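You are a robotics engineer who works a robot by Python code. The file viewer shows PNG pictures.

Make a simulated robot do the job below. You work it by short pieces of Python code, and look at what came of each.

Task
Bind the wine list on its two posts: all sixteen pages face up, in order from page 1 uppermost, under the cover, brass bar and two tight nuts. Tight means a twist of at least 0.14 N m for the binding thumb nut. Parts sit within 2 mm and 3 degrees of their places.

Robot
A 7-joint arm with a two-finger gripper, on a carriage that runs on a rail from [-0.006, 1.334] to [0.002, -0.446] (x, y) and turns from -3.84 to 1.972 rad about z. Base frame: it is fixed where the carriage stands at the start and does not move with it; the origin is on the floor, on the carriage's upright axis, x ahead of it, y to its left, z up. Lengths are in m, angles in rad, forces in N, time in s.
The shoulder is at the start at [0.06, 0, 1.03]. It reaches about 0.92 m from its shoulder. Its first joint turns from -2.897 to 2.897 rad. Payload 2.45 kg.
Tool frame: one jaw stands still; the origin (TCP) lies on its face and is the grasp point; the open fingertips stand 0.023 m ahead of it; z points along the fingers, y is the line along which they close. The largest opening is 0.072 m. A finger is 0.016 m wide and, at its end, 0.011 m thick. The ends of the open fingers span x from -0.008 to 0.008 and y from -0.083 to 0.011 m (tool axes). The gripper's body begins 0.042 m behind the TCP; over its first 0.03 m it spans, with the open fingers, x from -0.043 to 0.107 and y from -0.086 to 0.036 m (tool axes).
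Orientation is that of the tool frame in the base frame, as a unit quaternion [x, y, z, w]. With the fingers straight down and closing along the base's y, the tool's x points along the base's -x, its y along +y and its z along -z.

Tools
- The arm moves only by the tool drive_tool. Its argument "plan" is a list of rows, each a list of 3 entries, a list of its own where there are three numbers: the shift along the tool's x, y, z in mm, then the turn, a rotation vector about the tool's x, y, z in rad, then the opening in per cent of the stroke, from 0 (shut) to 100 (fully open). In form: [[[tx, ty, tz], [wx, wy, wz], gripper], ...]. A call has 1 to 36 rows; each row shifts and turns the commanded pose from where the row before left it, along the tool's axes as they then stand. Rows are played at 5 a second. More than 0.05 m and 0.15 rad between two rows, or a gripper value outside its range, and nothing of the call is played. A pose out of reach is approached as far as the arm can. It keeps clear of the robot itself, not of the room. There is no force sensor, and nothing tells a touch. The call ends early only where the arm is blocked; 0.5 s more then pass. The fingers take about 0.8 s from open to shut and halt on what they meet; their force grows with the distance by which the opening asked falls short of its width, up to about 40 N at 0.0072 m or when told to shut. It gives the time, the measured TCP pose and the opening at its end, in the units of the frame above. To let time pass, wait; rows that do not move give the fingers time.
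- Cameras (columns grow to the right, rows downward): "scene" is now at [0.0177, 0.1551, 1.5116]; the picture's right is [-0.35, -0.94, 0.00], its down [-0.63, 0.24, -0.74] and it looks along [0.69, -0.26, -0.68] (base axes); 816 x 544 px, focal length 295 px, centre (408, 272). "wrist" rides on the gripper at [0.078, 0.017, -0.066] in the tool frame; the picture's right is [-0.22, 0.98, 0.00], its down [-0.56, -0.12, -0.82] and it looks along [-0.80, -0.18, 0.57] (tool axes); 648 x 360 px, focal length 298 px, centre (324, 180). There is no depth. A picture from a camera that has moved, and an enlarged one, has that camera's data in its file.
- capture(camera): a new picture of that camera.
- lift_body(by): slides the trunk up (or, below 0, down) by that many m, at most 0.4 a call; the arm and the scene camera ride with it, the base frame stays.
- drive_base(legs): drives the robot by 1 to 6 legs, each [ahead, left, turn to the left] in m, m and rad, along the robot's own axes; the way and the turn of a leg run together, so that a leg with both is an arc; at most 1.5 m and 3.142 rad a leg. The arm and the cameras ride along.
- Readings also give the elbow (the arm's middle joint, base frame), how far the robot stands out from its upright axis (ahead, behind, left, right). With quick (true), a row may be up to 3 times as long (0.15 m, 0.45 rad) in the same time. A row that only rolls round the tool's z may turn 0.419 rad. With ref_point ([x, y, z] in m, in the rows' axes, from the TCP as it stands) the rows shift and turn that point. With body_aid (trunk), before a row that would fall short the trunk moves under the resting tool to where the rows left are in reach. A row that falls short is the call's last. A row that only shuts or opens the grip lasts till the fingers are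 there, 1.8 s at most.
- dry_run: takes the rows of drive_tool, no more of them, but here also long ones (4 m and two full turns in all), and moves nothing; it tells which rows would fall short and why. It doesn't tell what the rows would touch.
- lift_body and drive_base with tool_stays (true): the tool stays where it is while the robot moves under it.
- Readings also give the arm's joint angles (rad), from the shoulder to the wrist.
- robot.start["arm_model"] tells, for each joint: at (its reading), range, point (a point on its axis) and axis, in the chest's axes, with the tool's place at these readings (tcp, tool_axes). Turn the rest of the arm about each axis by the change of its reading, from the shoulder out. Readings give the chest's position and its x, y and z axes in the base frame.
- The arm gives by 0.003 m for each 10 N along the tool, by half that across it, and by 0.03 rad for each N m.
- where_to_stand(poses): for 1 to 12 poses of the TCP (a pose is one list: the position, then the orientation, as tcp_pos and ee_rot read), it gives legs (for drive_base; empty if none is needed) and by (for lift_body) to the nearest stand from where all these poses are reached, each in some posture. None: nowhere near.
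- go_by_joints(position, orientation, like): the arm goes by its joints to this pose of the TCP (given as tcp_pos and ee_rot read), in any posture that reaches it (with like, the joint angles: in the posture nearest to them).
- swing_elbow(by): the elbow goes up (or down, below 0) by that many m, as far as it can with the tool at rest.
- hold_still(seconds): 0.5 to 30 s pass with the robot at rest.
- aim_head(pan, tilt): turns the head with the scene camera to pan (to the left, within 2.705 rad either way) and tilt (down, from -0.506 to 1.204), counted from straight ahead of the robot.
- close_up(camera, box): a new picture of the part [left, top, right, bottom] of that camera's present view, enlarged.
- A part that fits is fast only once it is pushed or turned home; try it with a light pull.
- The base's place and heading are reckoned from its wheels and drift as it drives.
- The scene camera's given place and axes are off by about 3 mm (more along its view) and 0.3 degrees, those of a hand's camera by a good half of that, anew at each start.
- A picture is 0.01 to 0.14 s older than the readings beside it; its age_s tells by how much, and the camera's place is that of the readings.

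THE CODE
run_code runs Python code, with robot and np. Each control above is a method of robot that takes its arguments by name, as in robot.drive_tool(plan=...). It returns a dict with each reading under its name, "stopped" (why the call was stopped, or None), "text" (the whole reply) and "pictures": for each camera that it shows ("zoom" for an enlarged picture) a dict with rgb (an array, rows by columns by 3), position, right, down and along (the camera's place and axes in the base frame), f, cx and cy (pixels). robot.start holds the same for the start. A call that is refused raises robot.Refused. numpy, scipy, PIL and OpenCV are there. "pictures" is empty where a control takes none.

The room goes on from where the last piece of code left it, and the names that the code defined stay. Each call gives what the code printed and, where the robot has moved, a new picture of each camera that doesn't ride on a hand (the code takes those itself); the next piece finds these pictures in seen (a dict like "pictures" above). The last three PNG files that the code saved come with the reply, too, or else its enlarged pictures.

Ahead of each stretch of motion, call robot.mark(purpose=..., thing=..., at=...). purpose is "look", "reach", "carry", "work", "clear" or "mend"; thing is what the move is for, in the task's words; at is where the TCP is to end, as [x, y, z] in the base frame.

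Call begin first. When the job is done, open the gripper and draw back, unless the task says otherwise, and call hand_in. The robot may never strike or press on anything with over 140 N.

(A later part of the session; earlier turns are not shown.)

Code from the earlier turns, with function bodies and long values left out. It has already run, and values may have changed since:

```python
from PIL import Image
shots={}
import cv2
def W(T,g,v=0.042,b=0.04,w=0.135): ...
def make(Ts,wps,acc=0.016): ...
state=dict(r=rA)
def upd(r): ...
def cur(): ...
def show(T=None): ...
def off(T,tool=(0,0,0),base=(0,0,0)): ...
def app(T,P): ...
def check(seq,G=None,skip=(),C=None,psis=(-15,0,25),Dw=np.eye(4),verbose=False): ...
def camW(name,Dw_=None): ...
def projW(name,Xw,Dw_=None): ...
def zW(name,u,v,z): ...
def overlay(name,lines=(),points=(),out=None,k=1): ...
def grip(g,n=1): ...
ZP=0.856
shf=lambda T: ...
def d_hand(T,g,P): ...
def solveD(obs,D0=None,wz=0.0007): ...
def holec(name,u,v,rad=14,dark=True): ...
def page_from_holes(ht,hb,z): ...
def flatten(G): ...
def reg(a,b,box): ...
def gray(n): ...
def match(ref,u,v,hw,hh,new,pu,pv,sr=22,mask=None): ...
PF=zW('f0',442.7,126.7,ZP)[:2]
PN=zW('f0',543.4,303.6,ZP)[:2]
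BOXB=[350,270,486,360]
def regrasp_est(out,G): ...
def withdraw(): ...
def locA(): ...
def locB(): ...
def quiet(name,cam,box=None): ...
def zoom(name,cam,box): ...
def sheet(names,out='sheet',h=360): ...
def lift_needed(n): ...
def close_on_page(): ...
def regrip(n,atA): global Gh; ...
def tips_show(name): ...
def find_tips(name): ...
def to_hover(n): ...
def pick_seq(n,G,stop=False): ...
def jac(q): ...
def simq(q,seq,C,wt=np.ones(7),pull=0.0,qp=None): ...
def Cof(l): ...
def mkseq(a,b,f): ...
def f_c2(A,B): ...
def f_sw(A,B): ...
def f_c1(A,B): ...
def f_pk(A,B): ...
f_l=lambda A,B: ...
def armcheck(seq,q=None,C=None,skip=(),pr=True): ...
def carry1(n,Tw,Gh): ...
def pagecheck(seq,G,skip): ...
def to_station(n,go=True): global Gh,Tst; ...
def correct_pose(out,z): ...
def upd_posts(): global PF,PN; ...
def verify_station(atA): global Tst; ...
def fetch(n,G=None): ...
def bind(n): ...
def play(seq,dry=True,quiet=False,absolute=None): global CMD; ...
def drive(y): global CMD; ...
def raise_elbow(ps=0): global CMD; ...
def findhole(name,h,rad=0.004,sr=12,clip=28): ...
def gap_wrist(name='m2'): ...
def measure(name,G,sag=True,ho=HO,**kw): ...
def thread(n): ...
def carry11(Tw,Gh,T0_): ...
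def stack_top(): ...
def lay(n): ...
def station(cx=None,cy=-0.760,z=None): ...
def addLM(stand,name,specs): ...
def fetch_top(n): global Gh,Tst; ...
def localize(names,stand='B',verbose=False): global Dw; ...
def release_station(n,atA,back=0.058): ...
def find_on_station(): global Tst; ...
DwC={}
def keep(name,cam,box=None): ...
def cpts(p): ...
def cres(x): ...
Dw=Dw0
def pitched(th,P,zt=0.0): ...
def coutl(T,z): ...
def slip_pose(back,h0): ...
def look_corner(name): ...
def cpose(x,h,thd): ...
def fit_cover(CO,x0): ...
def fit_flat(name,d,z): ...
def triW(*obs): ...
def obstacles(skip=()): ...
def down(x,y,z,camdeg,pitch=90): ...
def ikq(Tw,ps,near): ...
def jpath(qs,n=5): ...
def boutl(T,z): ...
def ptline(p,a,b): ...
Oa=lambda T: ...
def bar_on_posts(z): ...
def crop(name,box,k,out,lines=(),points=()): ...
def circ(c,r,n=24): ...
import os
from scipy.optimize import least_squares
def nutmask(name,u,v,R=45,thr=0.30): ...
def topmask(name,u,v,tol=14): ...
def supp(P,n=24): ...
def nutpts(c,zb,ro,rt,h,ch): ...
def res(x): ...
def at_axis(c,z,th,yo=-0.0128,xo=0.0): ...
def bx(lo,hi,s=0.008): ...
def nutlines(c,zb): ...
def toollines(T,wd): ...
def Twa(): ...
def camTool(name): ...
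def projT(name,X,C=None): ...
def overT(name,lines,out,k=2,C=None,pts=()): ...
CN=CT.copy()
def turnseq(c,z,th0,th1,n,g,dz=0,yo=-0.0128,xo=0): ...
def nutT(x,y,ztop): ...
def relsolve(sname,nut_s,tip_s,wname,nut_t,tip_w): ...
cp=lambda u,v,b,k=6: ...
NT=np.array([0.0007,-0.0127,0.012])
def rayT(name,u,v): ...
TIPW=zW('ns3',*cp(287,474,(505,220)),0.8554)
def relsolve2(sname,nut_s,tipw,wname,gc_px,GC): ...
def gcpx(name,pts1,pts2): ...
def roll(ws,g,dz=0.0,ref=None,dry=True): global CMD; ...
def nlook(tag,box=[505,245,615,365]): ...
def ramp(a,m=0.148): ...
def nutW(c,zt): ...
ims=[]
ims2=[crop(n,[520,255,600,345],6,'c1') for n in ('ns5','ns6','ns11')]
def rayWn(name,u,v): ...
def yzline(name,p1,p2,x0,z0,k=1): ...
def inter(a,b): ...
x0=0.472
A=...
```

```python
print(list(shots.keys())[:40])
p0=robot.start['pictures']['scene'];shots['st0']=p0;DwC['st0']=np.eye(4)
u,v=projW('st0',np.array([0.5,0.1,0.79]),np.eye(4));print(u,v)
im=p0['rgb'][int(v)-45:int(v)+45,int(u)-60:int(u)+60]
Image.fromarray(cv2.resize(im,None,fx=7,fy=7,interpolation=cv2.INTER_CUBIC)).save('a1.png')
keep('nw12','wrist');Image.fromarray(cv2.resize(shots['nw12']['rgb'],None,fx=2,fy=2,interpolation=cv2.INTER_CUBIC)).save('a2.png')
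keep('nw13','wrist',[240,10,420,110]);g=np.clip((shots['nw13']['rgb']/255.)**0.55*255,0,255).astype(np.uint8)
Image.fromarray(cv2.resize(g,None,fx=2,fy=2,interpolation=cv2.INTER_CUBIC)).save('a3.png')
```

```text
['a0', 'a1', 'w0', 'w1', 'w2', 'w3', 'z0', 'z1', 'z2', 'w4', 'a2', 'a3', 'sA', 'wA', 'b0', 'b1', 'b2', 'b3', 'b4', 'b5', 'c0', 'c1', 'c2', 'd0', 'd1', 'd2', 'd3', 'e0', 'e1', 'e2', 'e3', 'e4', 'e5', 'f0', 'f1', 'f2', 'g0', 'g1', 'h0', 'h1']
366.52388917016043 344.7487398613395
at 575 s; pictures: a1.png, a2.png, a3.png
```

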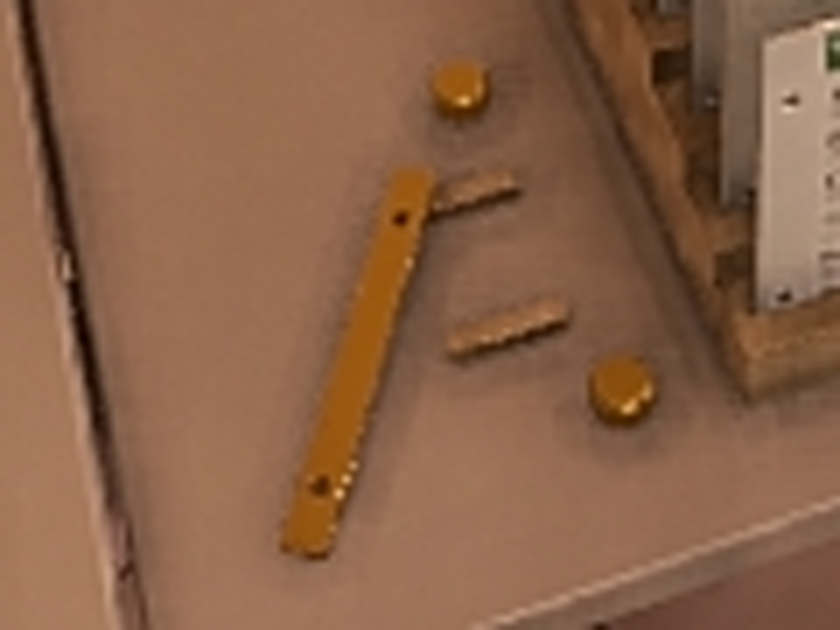

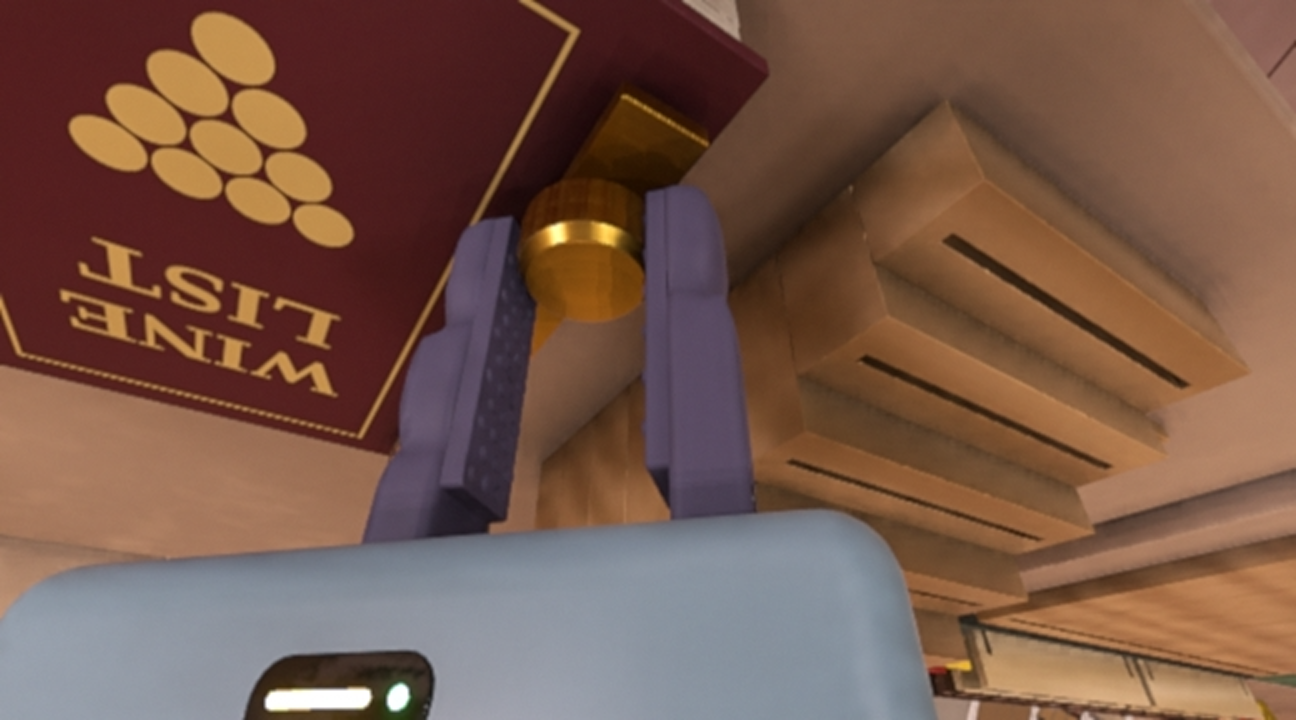

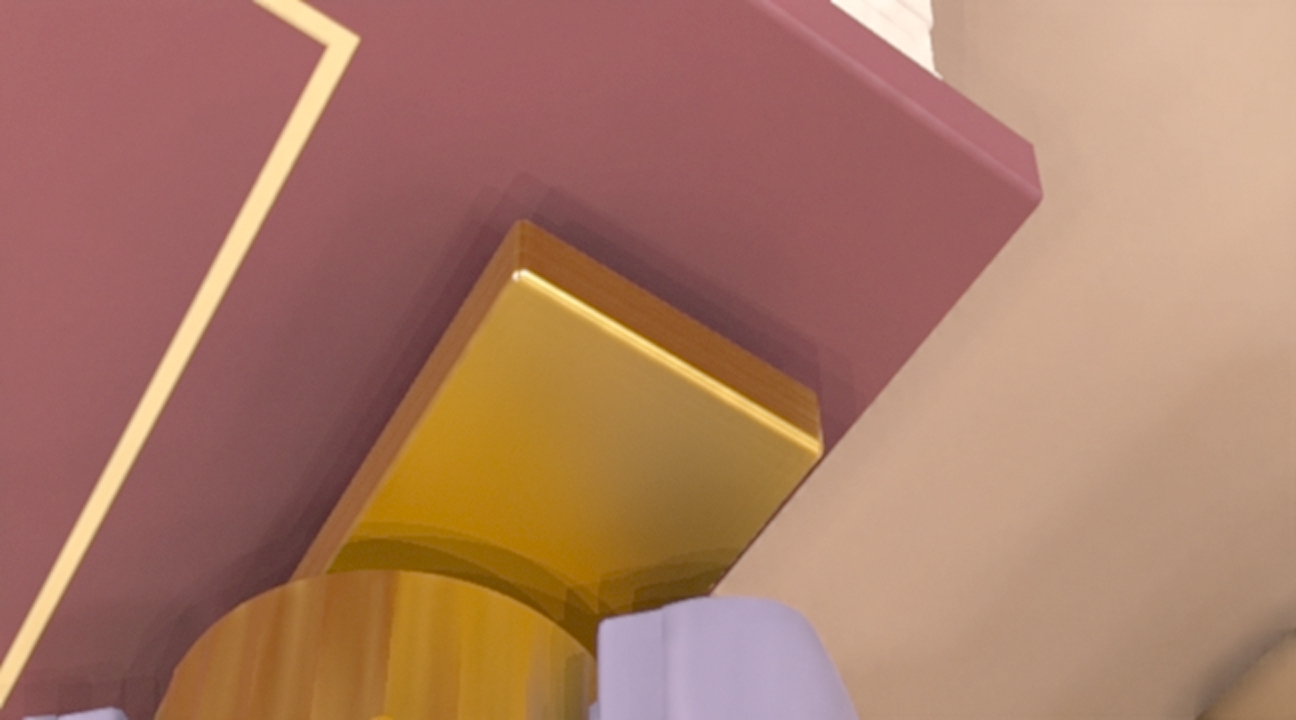

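```python
a=crop('ns11',[535,330,635,410],10,'c1');a=np.clip((a/255.)**0.6*255,0,255).astype(np.uint8)
Image.fromarray(a).save('c12b.png')
for f in ('_t.png','c1.png'): os.remove(f)
```

```text
at 575 s; pictures: c12b.png
```

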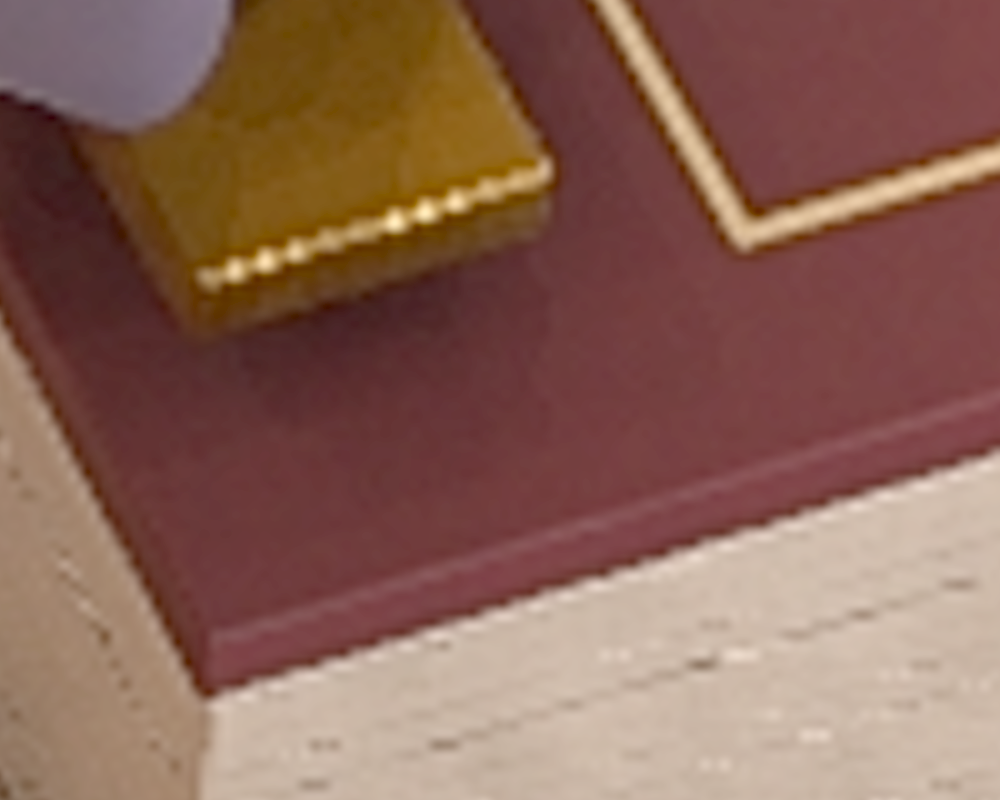

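```python
S=lambda u,v:('ns11',*cp(u,v,(535,330),10));Wv=lambda u,v:('nw13',*cp(u,v,(0,0),2))
for k,a,b in (('gold',S(738,254),Wv(360,38)),('cover top',S(208,637),Wv(1041,196)),('cover bot',S(207,699),Wv(1031,143)),
              ('barR top',S(550,172),Wv(517,274)),('barR bot',S(547,232),Wv(524,220)),('barL top',S(200,280),Wv(822,449)),('barL bot',S(198,340),Wv(816,391))):
    print(k,triW(a,b))
```

```text
gold (array([ 0.4341, -0.2847,  0.8389]), [0.4, 0.4])
cover top (array([ 0.423 , -0.2526,  0.8391]), [0.7, 0.7])
cover bot (array([ 0.4228, -0.2528,  0.8346]), [0.6, 0.6])
barR top (array([ 0.4358, -0.275 ,  0.8475]), [0.5, 0.5])
barR bot (array([ 0.4353, -0.275 ,  0.8436]), [0.4, 0.4])
barL top (array([ 0.4357, -0.2572,  0.8478]), [0.5, 0.5])
barL bot (array([ 0.4355, -0.2575,  0.8433]), [0.6, 0.6])
at 575 s; pictures: none, as the robot has not moved
```

```python
a=crop('ns11',[400,85,490,175],8,'c1');a=np.clip((a/255.)**0.7*255,0,255).astype(np.uint8)
Tb=bar_on_posts(0.8432)
b=crop('ns11',[400,85,490,175],8,'c1',[boutl(Tb,0.0045),circ(np.r_[PF,0.8477],0.004),circ(np.r_[PF,ZP-0.0005],0.0019)])
Image.fromarray(np.hstack([a,b])).save('c12b.png')
a=crop('ns3',[525,285,605,370],8,'c1');a=np.clip((a/255.)**0.7*255,0,255).astype(np.uint8)
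b=crop('ns3',[525,285,605,370],8,'c1',[boutl(Tb,0.0045),circ(np.r_[PN,0.8477],0.004),circ(np.r_[PN,ZP-0.0005],0.0019)])
Image.fromarray(np.hstack([a,b])).save('a1.png')
for f in ('_t.png','c1.png'): os.remove(f)
print([ (k,round(shots[k]['f'])) for k in shots if shots[k]['rgb'].shape[0]==360 and shots[k]['f']>600][:60])
```

```text
[('w1', 766), ('w2', 894), ('w4', 1532), ('b2', 670), ('b4', 825), ('b5', 715), ('h2', 894), ('h3', 2681), ('h5', 2681), ('h7', 1787), ('m2', 2145), ('tipref', 2145), ('t_', 2145), ('s0', 631), ('cw0', 631), ('cw2', 975), ('cw3', 975), ('cw4', 975), ('cw5', 631), ('cw6', 631), ('cw7', 631), ('cw8', 631), ('cw9', 631), ('cw10', 631), ('cw11', 631), ('bw6', 1191), ('bw9', 894), ('bw11', 894), ('nw2', 894), ('nw3', 894), ('nw4', 894), ('nw6', 894), ('nw7', 1072), ('nw8', 1072), ('nw9', 1072), ('nw10', 1072), ('nw11', 1072), ('nw13', 1072)]
at 575 s; pictures: c12b.png, a1.png
```

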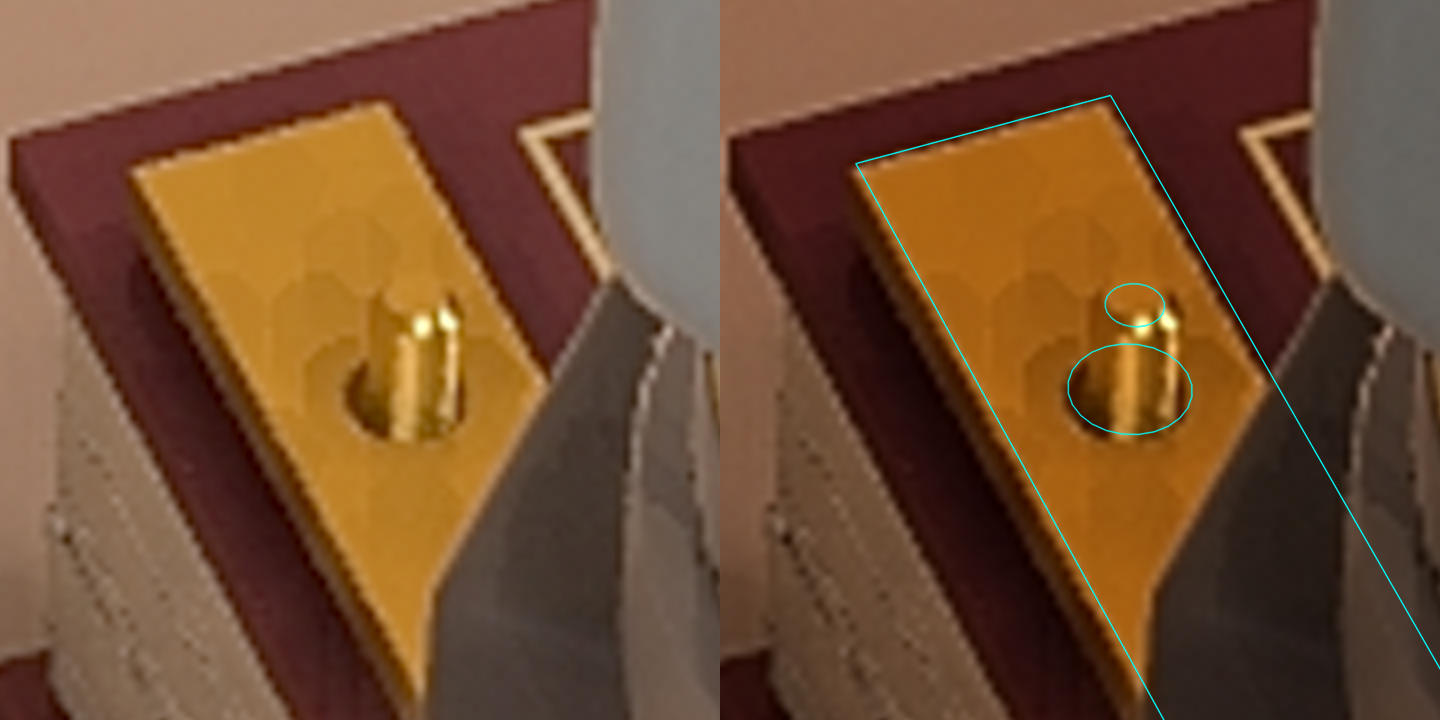

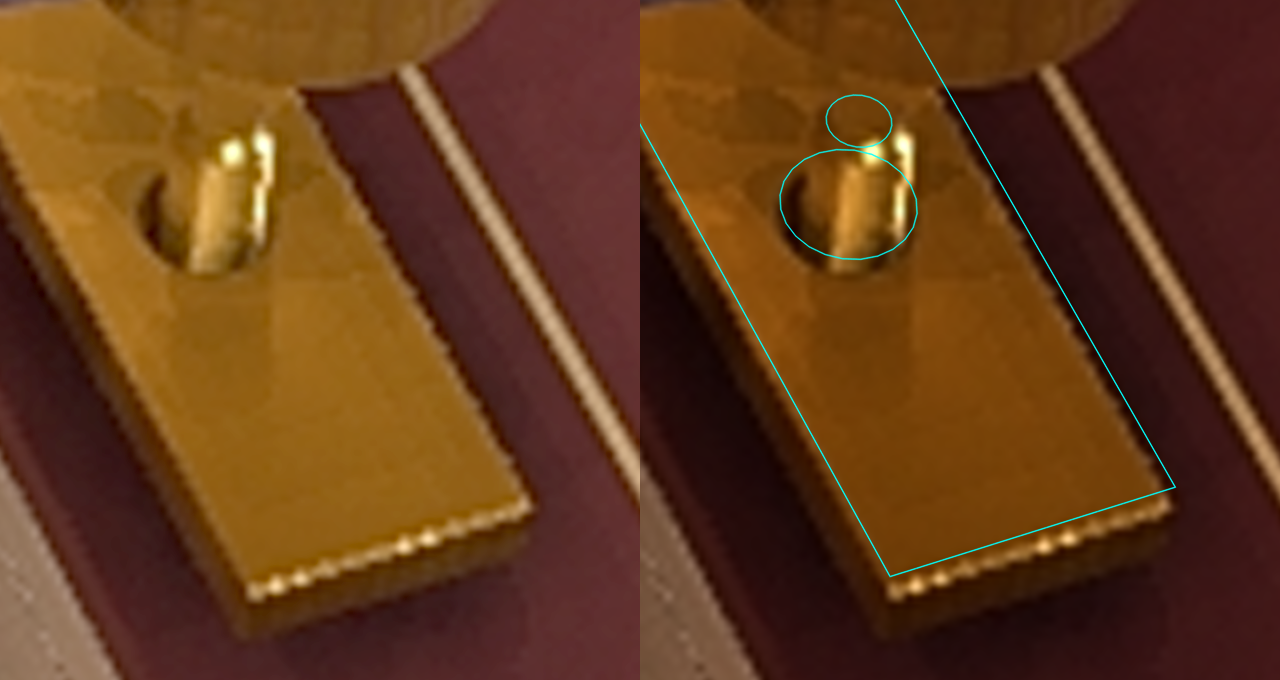

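```python
Image.fromarray(np.vstack([np.hstack([shots['h3']['rgb'],shots['h5']['rgb']]),np.hstack([shots['h7']['rgb'],shots['m2']['rgb']])])).save('a1.png')
Image.fromarray(np.vstack([np.hstack([shots['tipref']['rgb'],shots['t_']['rgb']]),np.hstack([shots['cw10']['rgb'],shots['cw11']['rgb']])])).save('a2.png')
```

```text
at 575 s; pictures: a1.png, a2.png
```

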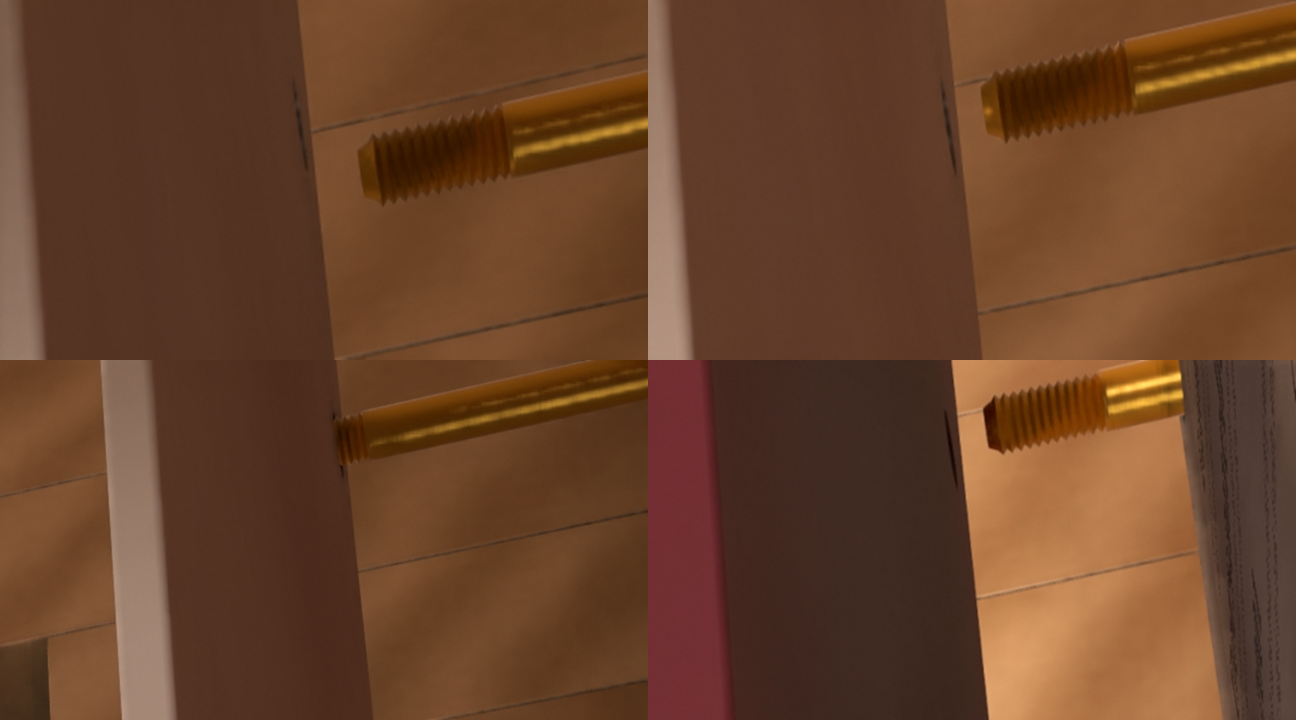

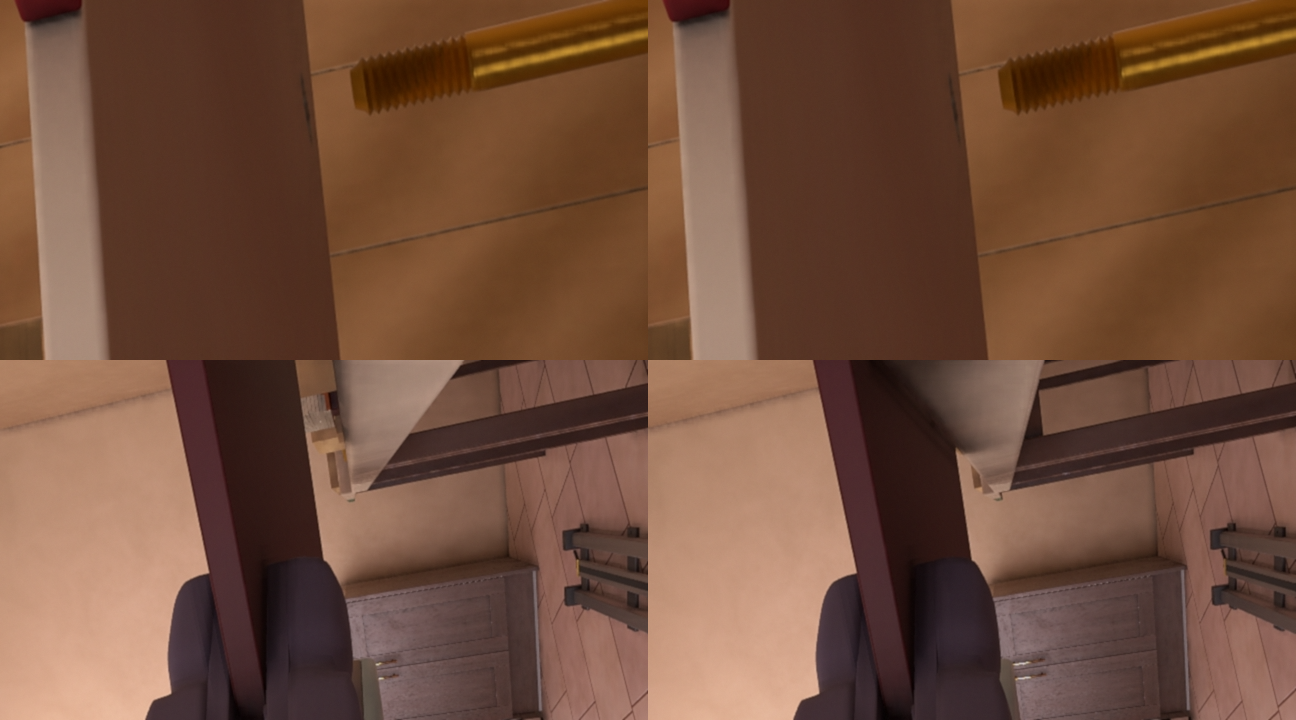

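```python
T0=cur()
Tg=Oa(down(0.535,-0.2672-0.009-0.003,0.8665+0.012,360))
robot.mark(purpose='mend',thing='brass bar',at=[float(v) for v in off(Tg,base=[0,0.003,-0.011])[:3,3]])
r=upd(robot.drive_tool(plan=[[[0,0,-2.5],[0,0,0],46],[[0,1.5,0],[0,0,0],46]]));show();CMD=cur()
keep('ns14','scene',BOXB);keep('nw14','wrist',[225,65,405,165])
T0=cur()
w1=off(T0,tool=[0,0.0015,0],base=[0,0,0.028])
w2=Oa(down(0.49,-0.275,0.91,292));w3=off(Tg,base=[0,0,0.022])
seq=make(T0,[W(w1,46,v=0.015,b=0.008),W(w2,44,b=0.03),W(w3,42,b=0.01),W(Tg,42,v=0.012)])
check(seq[1:],Dw=Dw,psis=(20,));d_,Q=armcheck(seq);print(Q[-1])
for T,g in seq: print(T[:3,3].round(3),round(np.degrees(np.arctan2(T[1,0],T[0,0]))%360),end=' | ')
ims=[crop(n,[520,255,600,345],6,'c1',nutW(TIPW,TIPW[2]+0.0106)) for n in ('ns11','ns14')]
Image.fromarray(np.hstack(ims)).save('c12b.png')
for f in ('_t.png','c1.png'): os.remove(f)
overT('nw14',nutT(*NT),'nw7o',C=CN)
```

```text
t=575.9 tcp=[ 0.4534 -0.2582  0.8765] w=0.0338 q=[ 0.79  0.7   0.7   2.2  -1.08  0.65 -0.34] psi=25 chest=[ 0.0007 -0.156   1.0296] stop=None
21 rows {'body': (0.0356, 'stepL4', 20), 'fingers': (0.0175, 'stack', 20), 'wrist': (0.0961, 'post2', 20), 'joint': (-0.086, None, 18), 'arm': (0.1349, 'stepL5', 20)}
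arm {'upper': (0.333, 'stack', 21), 'elbow': (0.344, 'stack', 21), 'fore': (0.143, 'stepL5', 21), 'wrist': (0.091, 'post2', 21)} joint margin 0.18 psi 25 -> 44
[ 0.9252  0.9687  1.0011  1.9067 -1.3507  1.0758 -2.8033]
[ 0.453 -0.258  0.889] 225 | [ 0.453 -0.257  0.903] 225 | [ 0.455 -0.259  0.905] 231 | [ 0.46  -0.261  0.906] 238 | [ 0.464 -0.263  0.906] 246 | [ 0.468 -0.266  0.907] 254 | [ 0.472 -0.268  0.908] 261 | [ 0.476 -0.27   0.909] 269 | [ 0.48  -0.273  0.909] 277 | [ 0.484 -0.275  0.91 ] 285 | [ 0.488 -0.277  0.91 ] 292 | [ 0.493 -0.278  0.91 ] 300 | [ 0.498 -0.278  0.909] 308 | [ 0.503 -0.279  0.907] 315 | [ 0.509 -0.279  0.906] 323 | [ 0.514 -0.28   0.905] 331 | [ 0.519 -0.28   0.904] 339 | [ 0.524 -0.28   0.903] 346 | [ 0.529 -0.281  0.902] 354 | [ 0.532 -0.281  0.901] 359 | [ 0.533 -0.281  0.889] 360 | [ 0.533 -0.281  0.879] 360 |
at 576 s; pictures: scene, c12b.png, nw7o.png
```

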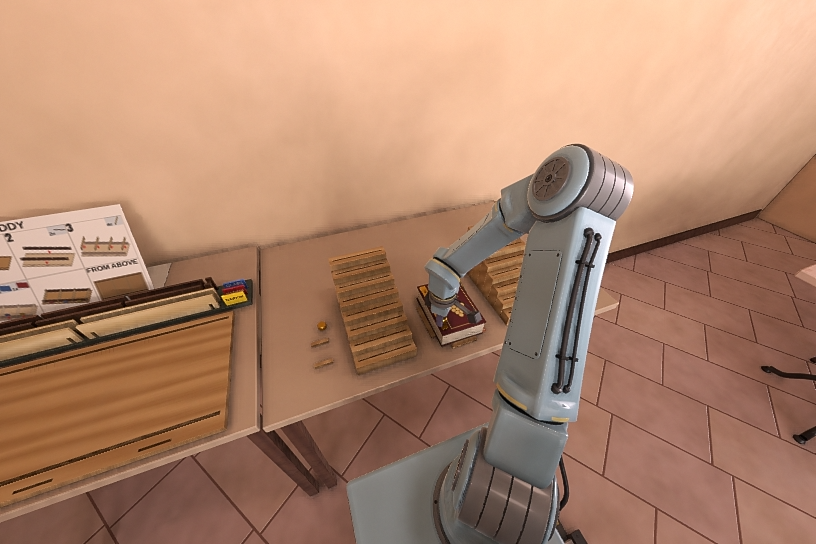

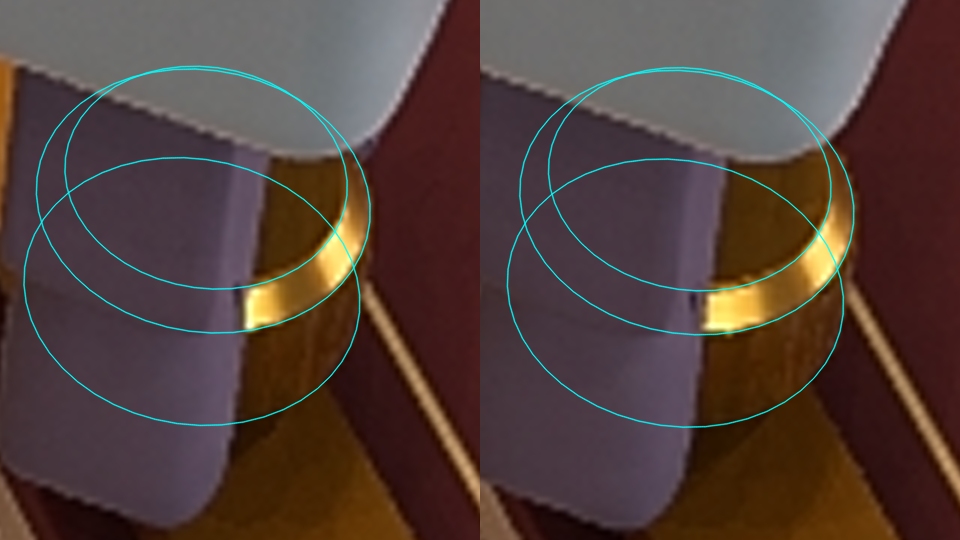

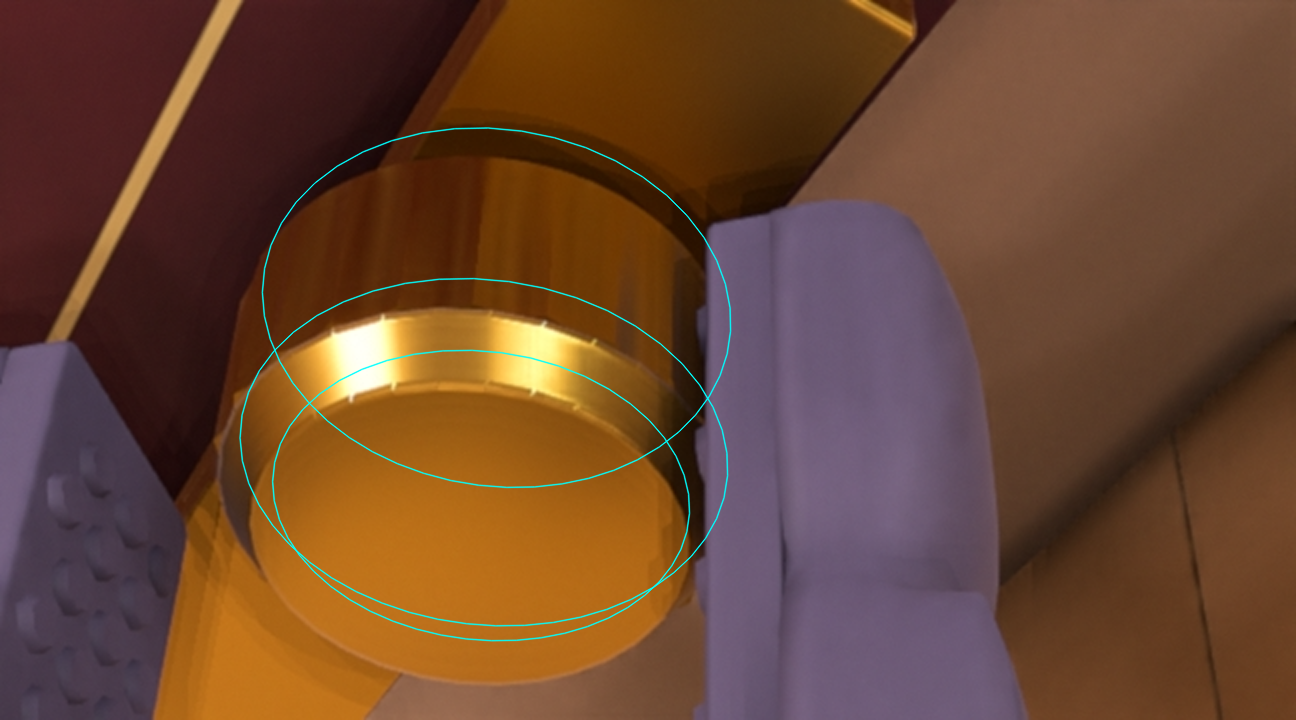

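```python
play(seq)
locB();keep('ms0','scene',BOXB);keep('mw0','wrist');keep('mw1','wrist',[198,0,414,120])
Tb=bar_on_posts(0.8432);Ti=np.linalg.inv(Twa())
overT('mw0',[app(Ti,boutl(Tb,0.0045)),app(Ti,circ(np.r_[PF,0.8477],0.004))]+toollines(np.eye(4),state['r']['gripper_width']),'mw0o',C=CN)
overlay('ms0',toollines(Twa(),state['r']['gripper_width']),out='ms0o')
Image.fromarray(cv2.resize(shots['mw1']['rgb'],None,fx=2,fy=2,interpolation=cv2.INTER_CUBIC)).save('mw1.png')
```

```text
t=580.8 tcp=[ 0.5337 -0.2818  0.8796] w=0.03 q=[ 0.93  0.97  1.01  1.91 -1.36  1.08 -2.81] psi=44 chest=[ 0.0007 -0.1561  1.0304] stop=None err_mm=[ 0.8 -0.5  0.3] rot_mrad=[-0.  -4.   6.8]
loc n=11 D=[-0.97 -0.41 -0.36  0.11] maxres=1.04
at 581 s; pictures: scene, mw0o.png, ms0o.png, mw1.png
```

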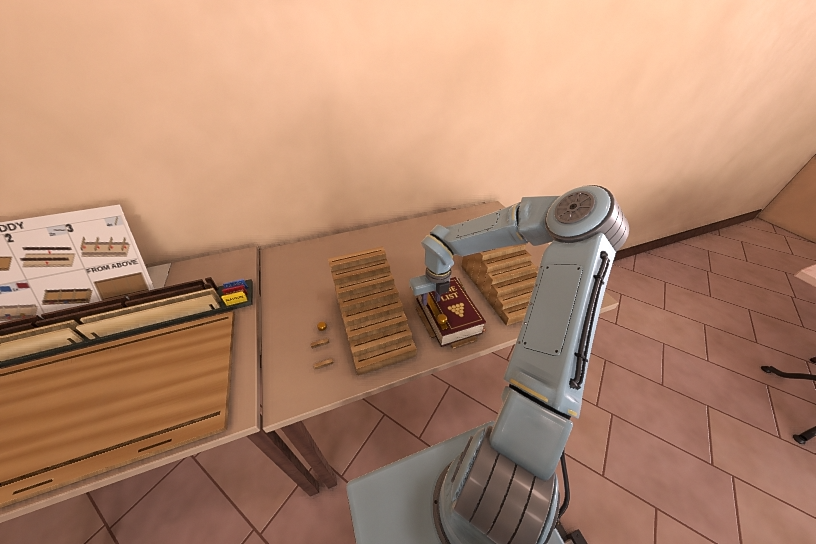

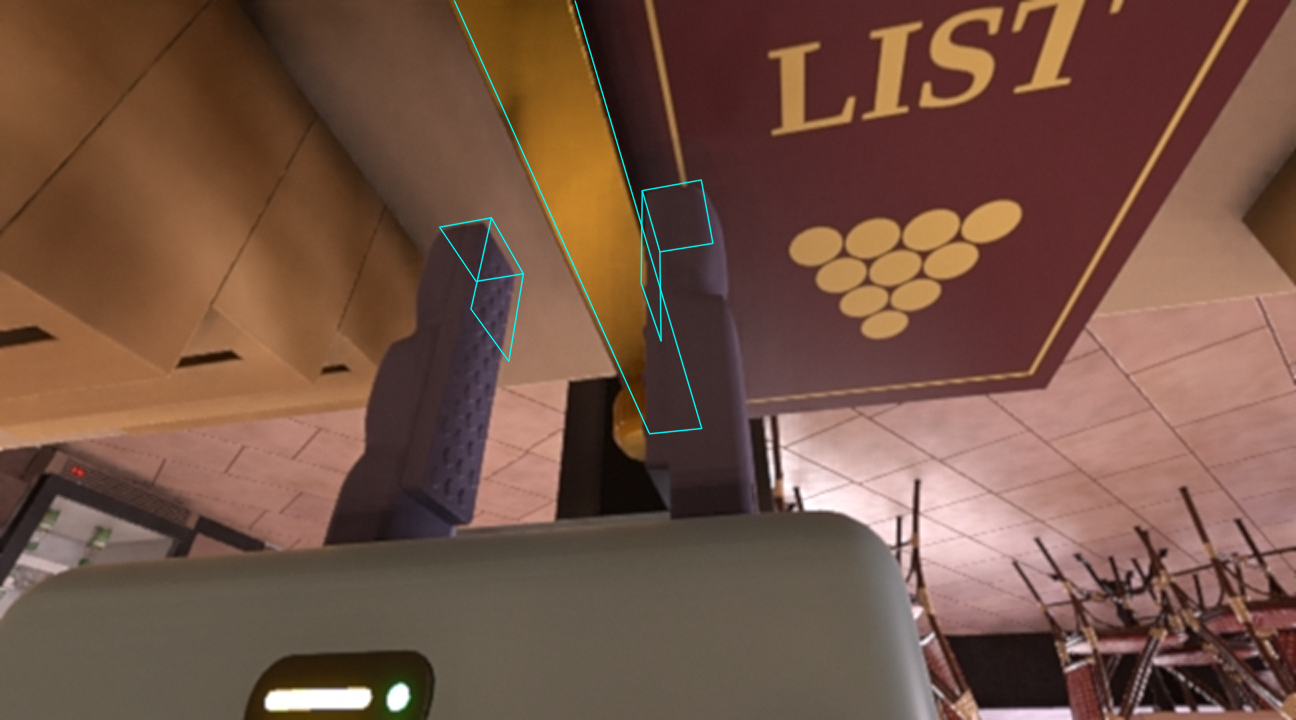

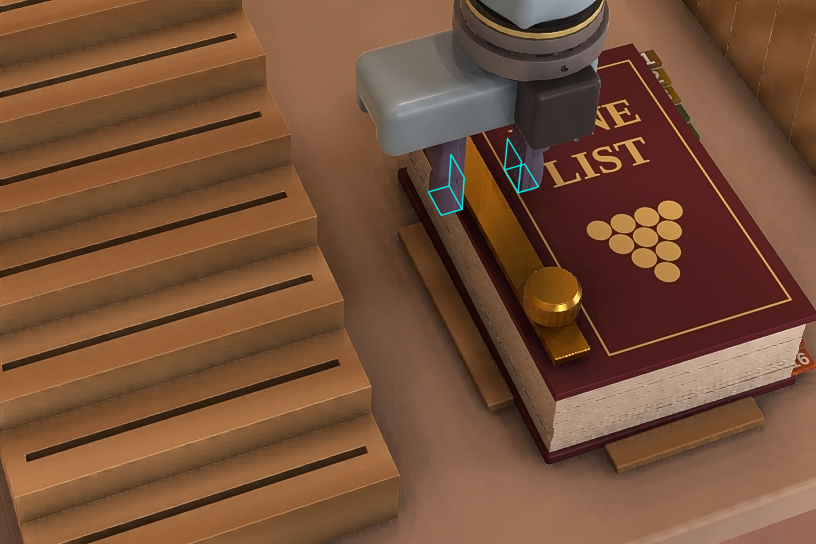

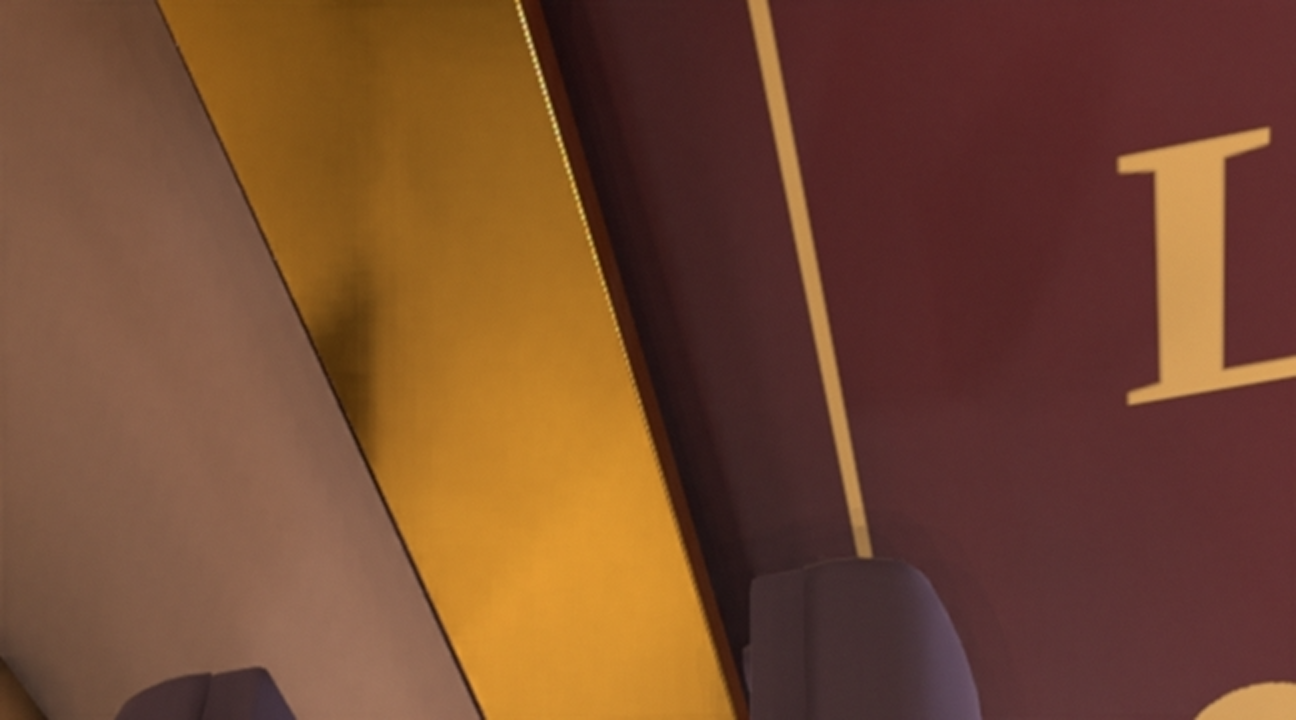

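```python
def barfit(name,L,R,k=1):
    def f(x):
        r=[]
        for pts,s in ((L,-1),(R,1)):
            A=projT(name,[[-0.02,x[0]+s*0.009-0.02*x[2],x[1]-0.02*x[3]],[0.04,x[0]+s*0.009+0.04*x[2],x[1]+0.04*x[3]]],CN)
            n=np.array([A[1,1]-A[0,1],A[0,0]-A[1,0]]);n/=np.linalg.norm(n)
            r+=[n@(np.array(cp(*p,(0,0),k))-A[0]) for p in pts]
        return np.r_[r,x[3]*100]
    s=least_squares(f,[-0.009,0.02,0,0],x_scale=[.001,.001,.01,.01]);print(name,'y,z top (mm), yaw, pitch (mrad)',(s.x*1000).round(2),s.fun.round(2));return s.x
barfit('bw6',[(82,0),(252,358)],[(363,0),(466,358)])
barfit('mw1',[(156,0),(483,718)],[(522,0),(729,690)],2)
print(app(np.linalg.inv(Twa()),np.r_[PF,0.8477]),app(np.linalg.inv(Twa()),np.r_[PN,0.8477]))
for n in ('bs7','ns3','ns11','ms0'):
    m=match('ns3',573,356,22,12,n,573,356);g=match('ns3',610,352,14,12,n,610,352);print(n,np.round(m,2),np.round(g,2))
```

```text
bw6 y,z top (mm), yaw, pitch (mrad) [-8.92 17.98  4.85 -4.23] [ 0.47 -0.62 -0.45  0.58 -0.42]
mw1 y,z top (mm), yaw, pitch (mrad) [-13.18  29.91   9.89   0.76] [-0.09  0.13  0.09 -0.13  0.08]
[ 0.0464 -0.0124  0.0312] [-0.0739 -0.0132  0.0307]
bs7 [573.   354.98   0.98] [609.87 351.09   1.  ]
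ns3 [573. 356.   1.] [610. 352.   1.]
ns11 [572.37 355.18   0.86] [608.83 351.07   0.99]
ms0 [572.78 356.17   0.92] [608.99 352.57   0.96]
at 581 s; pictures: none, as the robot has not moved
```

```python
T0=cur()
T1=off(T0,base=[0.003,0.0034,-0.0115])
seq=make(T0,[W(T1,42,v=0.006)]);print(len(seq));play(seq)
keep('ms1','scene',BOXB);keep('mw2','wrist',[198,0,414,120])
Image.fromarray(cv2.resize(shots['mw2']['rgb'],None,fx=2,fy=2,interpolation=cv2.INTER_CUBIC)).save('mw1.png')
```

```text
3
t=581.7 tcp=[ 0.5359 -0.2776  0.8672] w=0.03 q=[ 0.91  0.99  0.99  1.9  -1.38  1.06 -2.78] psi=44 chest=[ 0.0019 -0.1562  1.0308] stop=None err_mm=[-0.8  0.8 -0.9] rot_mrad=[ 2.  0. -2.]
at 582 s; pictures: scene, mw1.png
```

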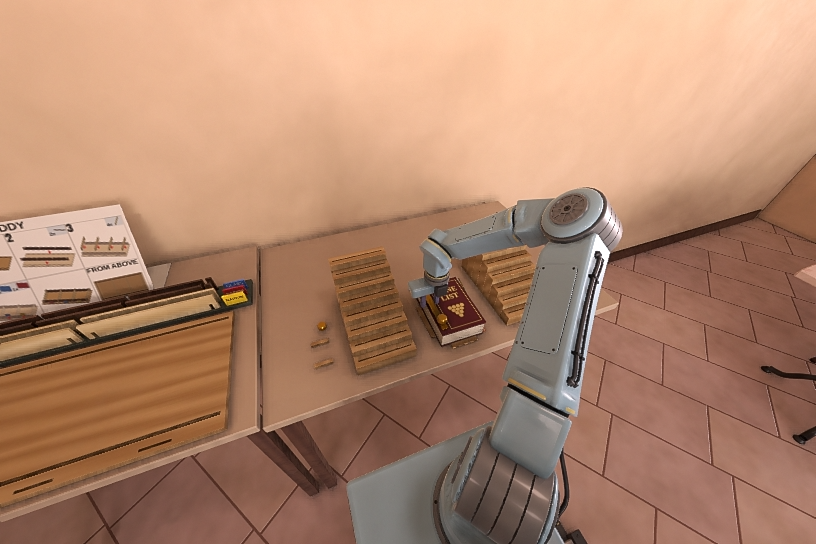

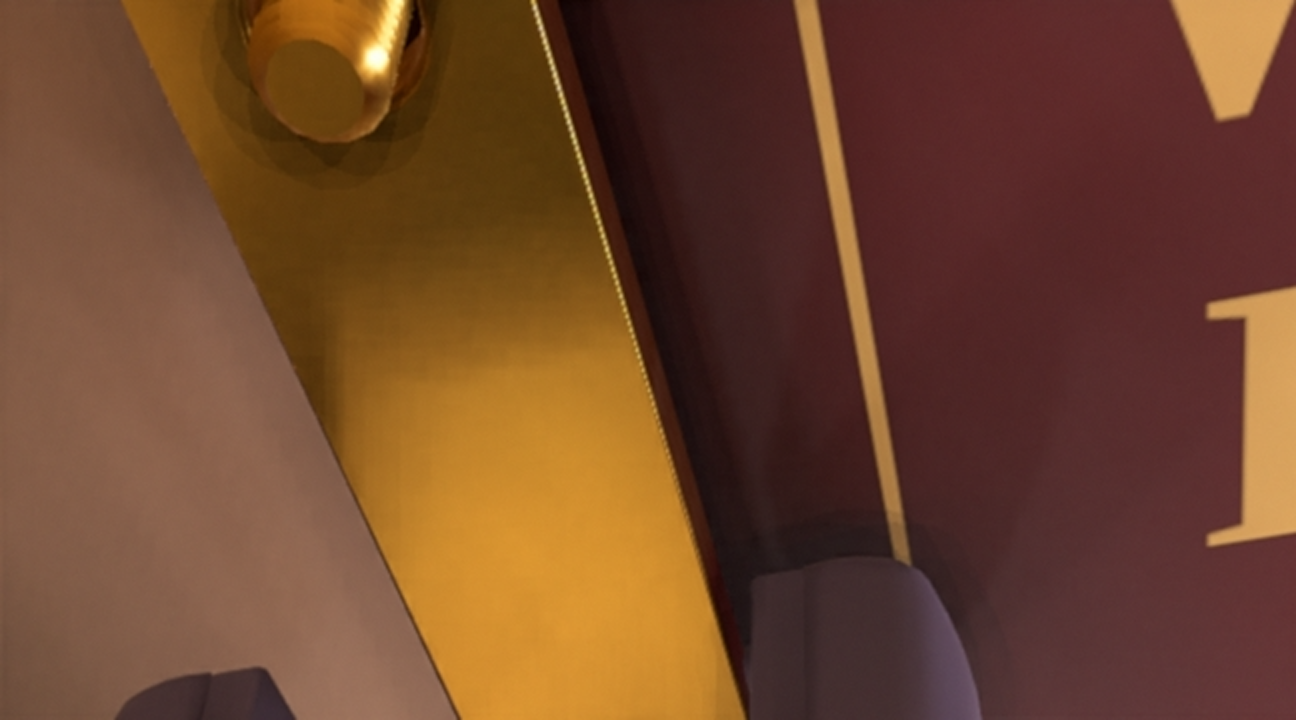

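```python
bf=barfit('mw2',[(121,0),(459,718)],[(536,0),(731,660)],2)
def planeT(name,u,v,z):
    c,dd=rayT(name,u,v);return c+dd*(z-c[2])/dd[2]
for h in (0.0072,0.008,0.009): print(h,planeT('mw2',*cp(315,86,(0,0),2),bf[1]-h))
keep('mw3','wrist',[216,0,324,60])
tipT=planeT('mw2',*cp(315,86,(0,0),2),bf[1]-0.0078)
overT('mw3',[circ(tipT,0.0019),circ(tipT+[0,0,0.0012],0.003),circ(tipT+[0,0,0.0078],0.003),circ(tipT+[0,0,0.0078],0.004)],'mw3o',C=CN)
Image.fromarray(cv2.resize(np.clip((shots['mw3']['rgb']/255.)**0.7*255,0,255).astype(np.uint8),None,fx=2,fy=2,interpolation=cv2.INTER_CUBIC)).save('mw1.png')
```

```text
mw2 y,z top (mm), yaw, pitch (mrad) [-10.1   18.51   8.79   1.49] [-0.15  0.22  0.16 -0.23  0.15]
0.0072 [ 0.0455 -0.0093  0.0113]
0.008 [ 0.0458 -0.0091  0.0105]
0.009 [ 0.0463 -0.0087  0.0095]
at 582 s; pictures: mw3o.png, mw1.png
```

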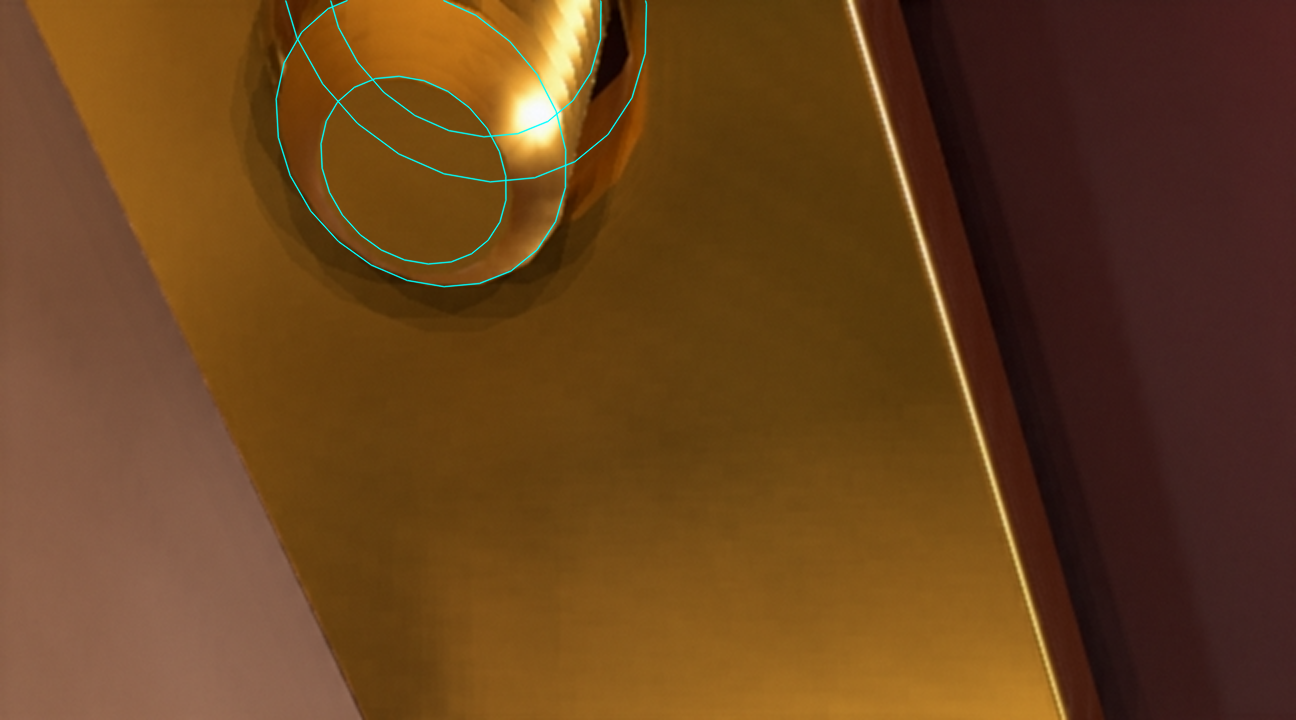

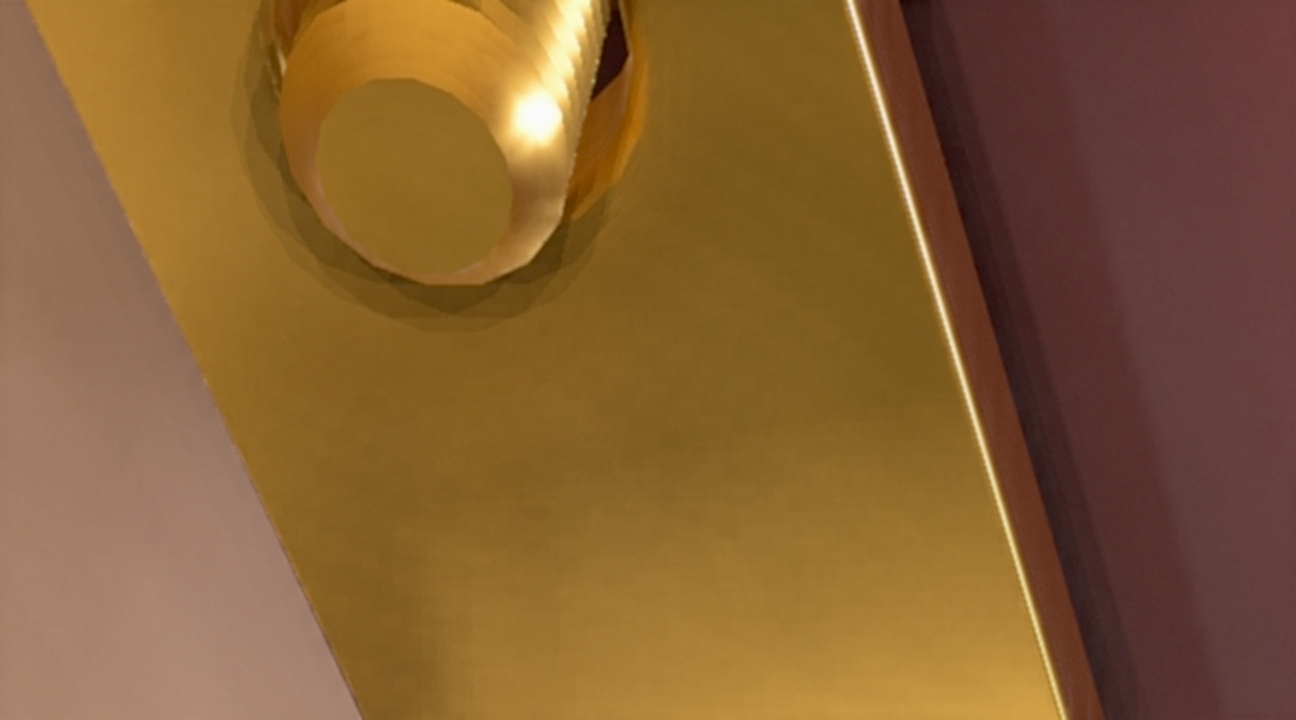

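```python
grip(0)
T0=cur()
seq=[(off(T0,base=[0.0007,0.0003,-0.0005]),0),(off(T0,base=[0.0013,0.0005,-0.001]),0),(off(T0,base=[0.0016,0.0005,-0.002]),0),(off(T0,base=[0.0016,0.0005,-0.0035]),0)]
play(seq)
keep('ms2','scene',BOXB);keep('mw4','wrist',[198,0,414,120])
Image.fromarray(cv2.resize(shots['mw4']['rgb'],None,fx=2,fy=2,interpolation=cv2.INTER_CUBIC)).save('mw1.png')
ims=[crop(n,[505,255,615,375],6,'c1',nutW(TIPW,TIPW[2]+0.0106)+[boutl(bar_on_posts(0.8432),0.0045)]) for n in ('ms1','ms2')]
Image.fromarray(np.hstack(ims)).save('c12b.png')
for f in ('_t.png','c1.png'): os.remove(f)
```

```text
t=582.5 tcp=[ 0.5365 -0.2782  0.8668] w=0.0171 q=[ 0.91  0.99  0.99  1.9  -1.37  1.06 -2.78] psi=44 chest=[ 0.0019 -0.1561  1.0308] stop=None
t=583.8 tcp=[ 0.5384 -0.277   0.863 ] w=0.0171 q=[ 0.9   1.    0.98  1.9  -1.38  1.05 -2.78] psi=44 chest=[ 0.0019 -0.1562  1.0308] stop=None err_mm=[ 0.3  0.7 -0.3] rot_mrad=[0. 0. 0.]
at 584 s; pictures: scene, mw1.png, c12b.png
```

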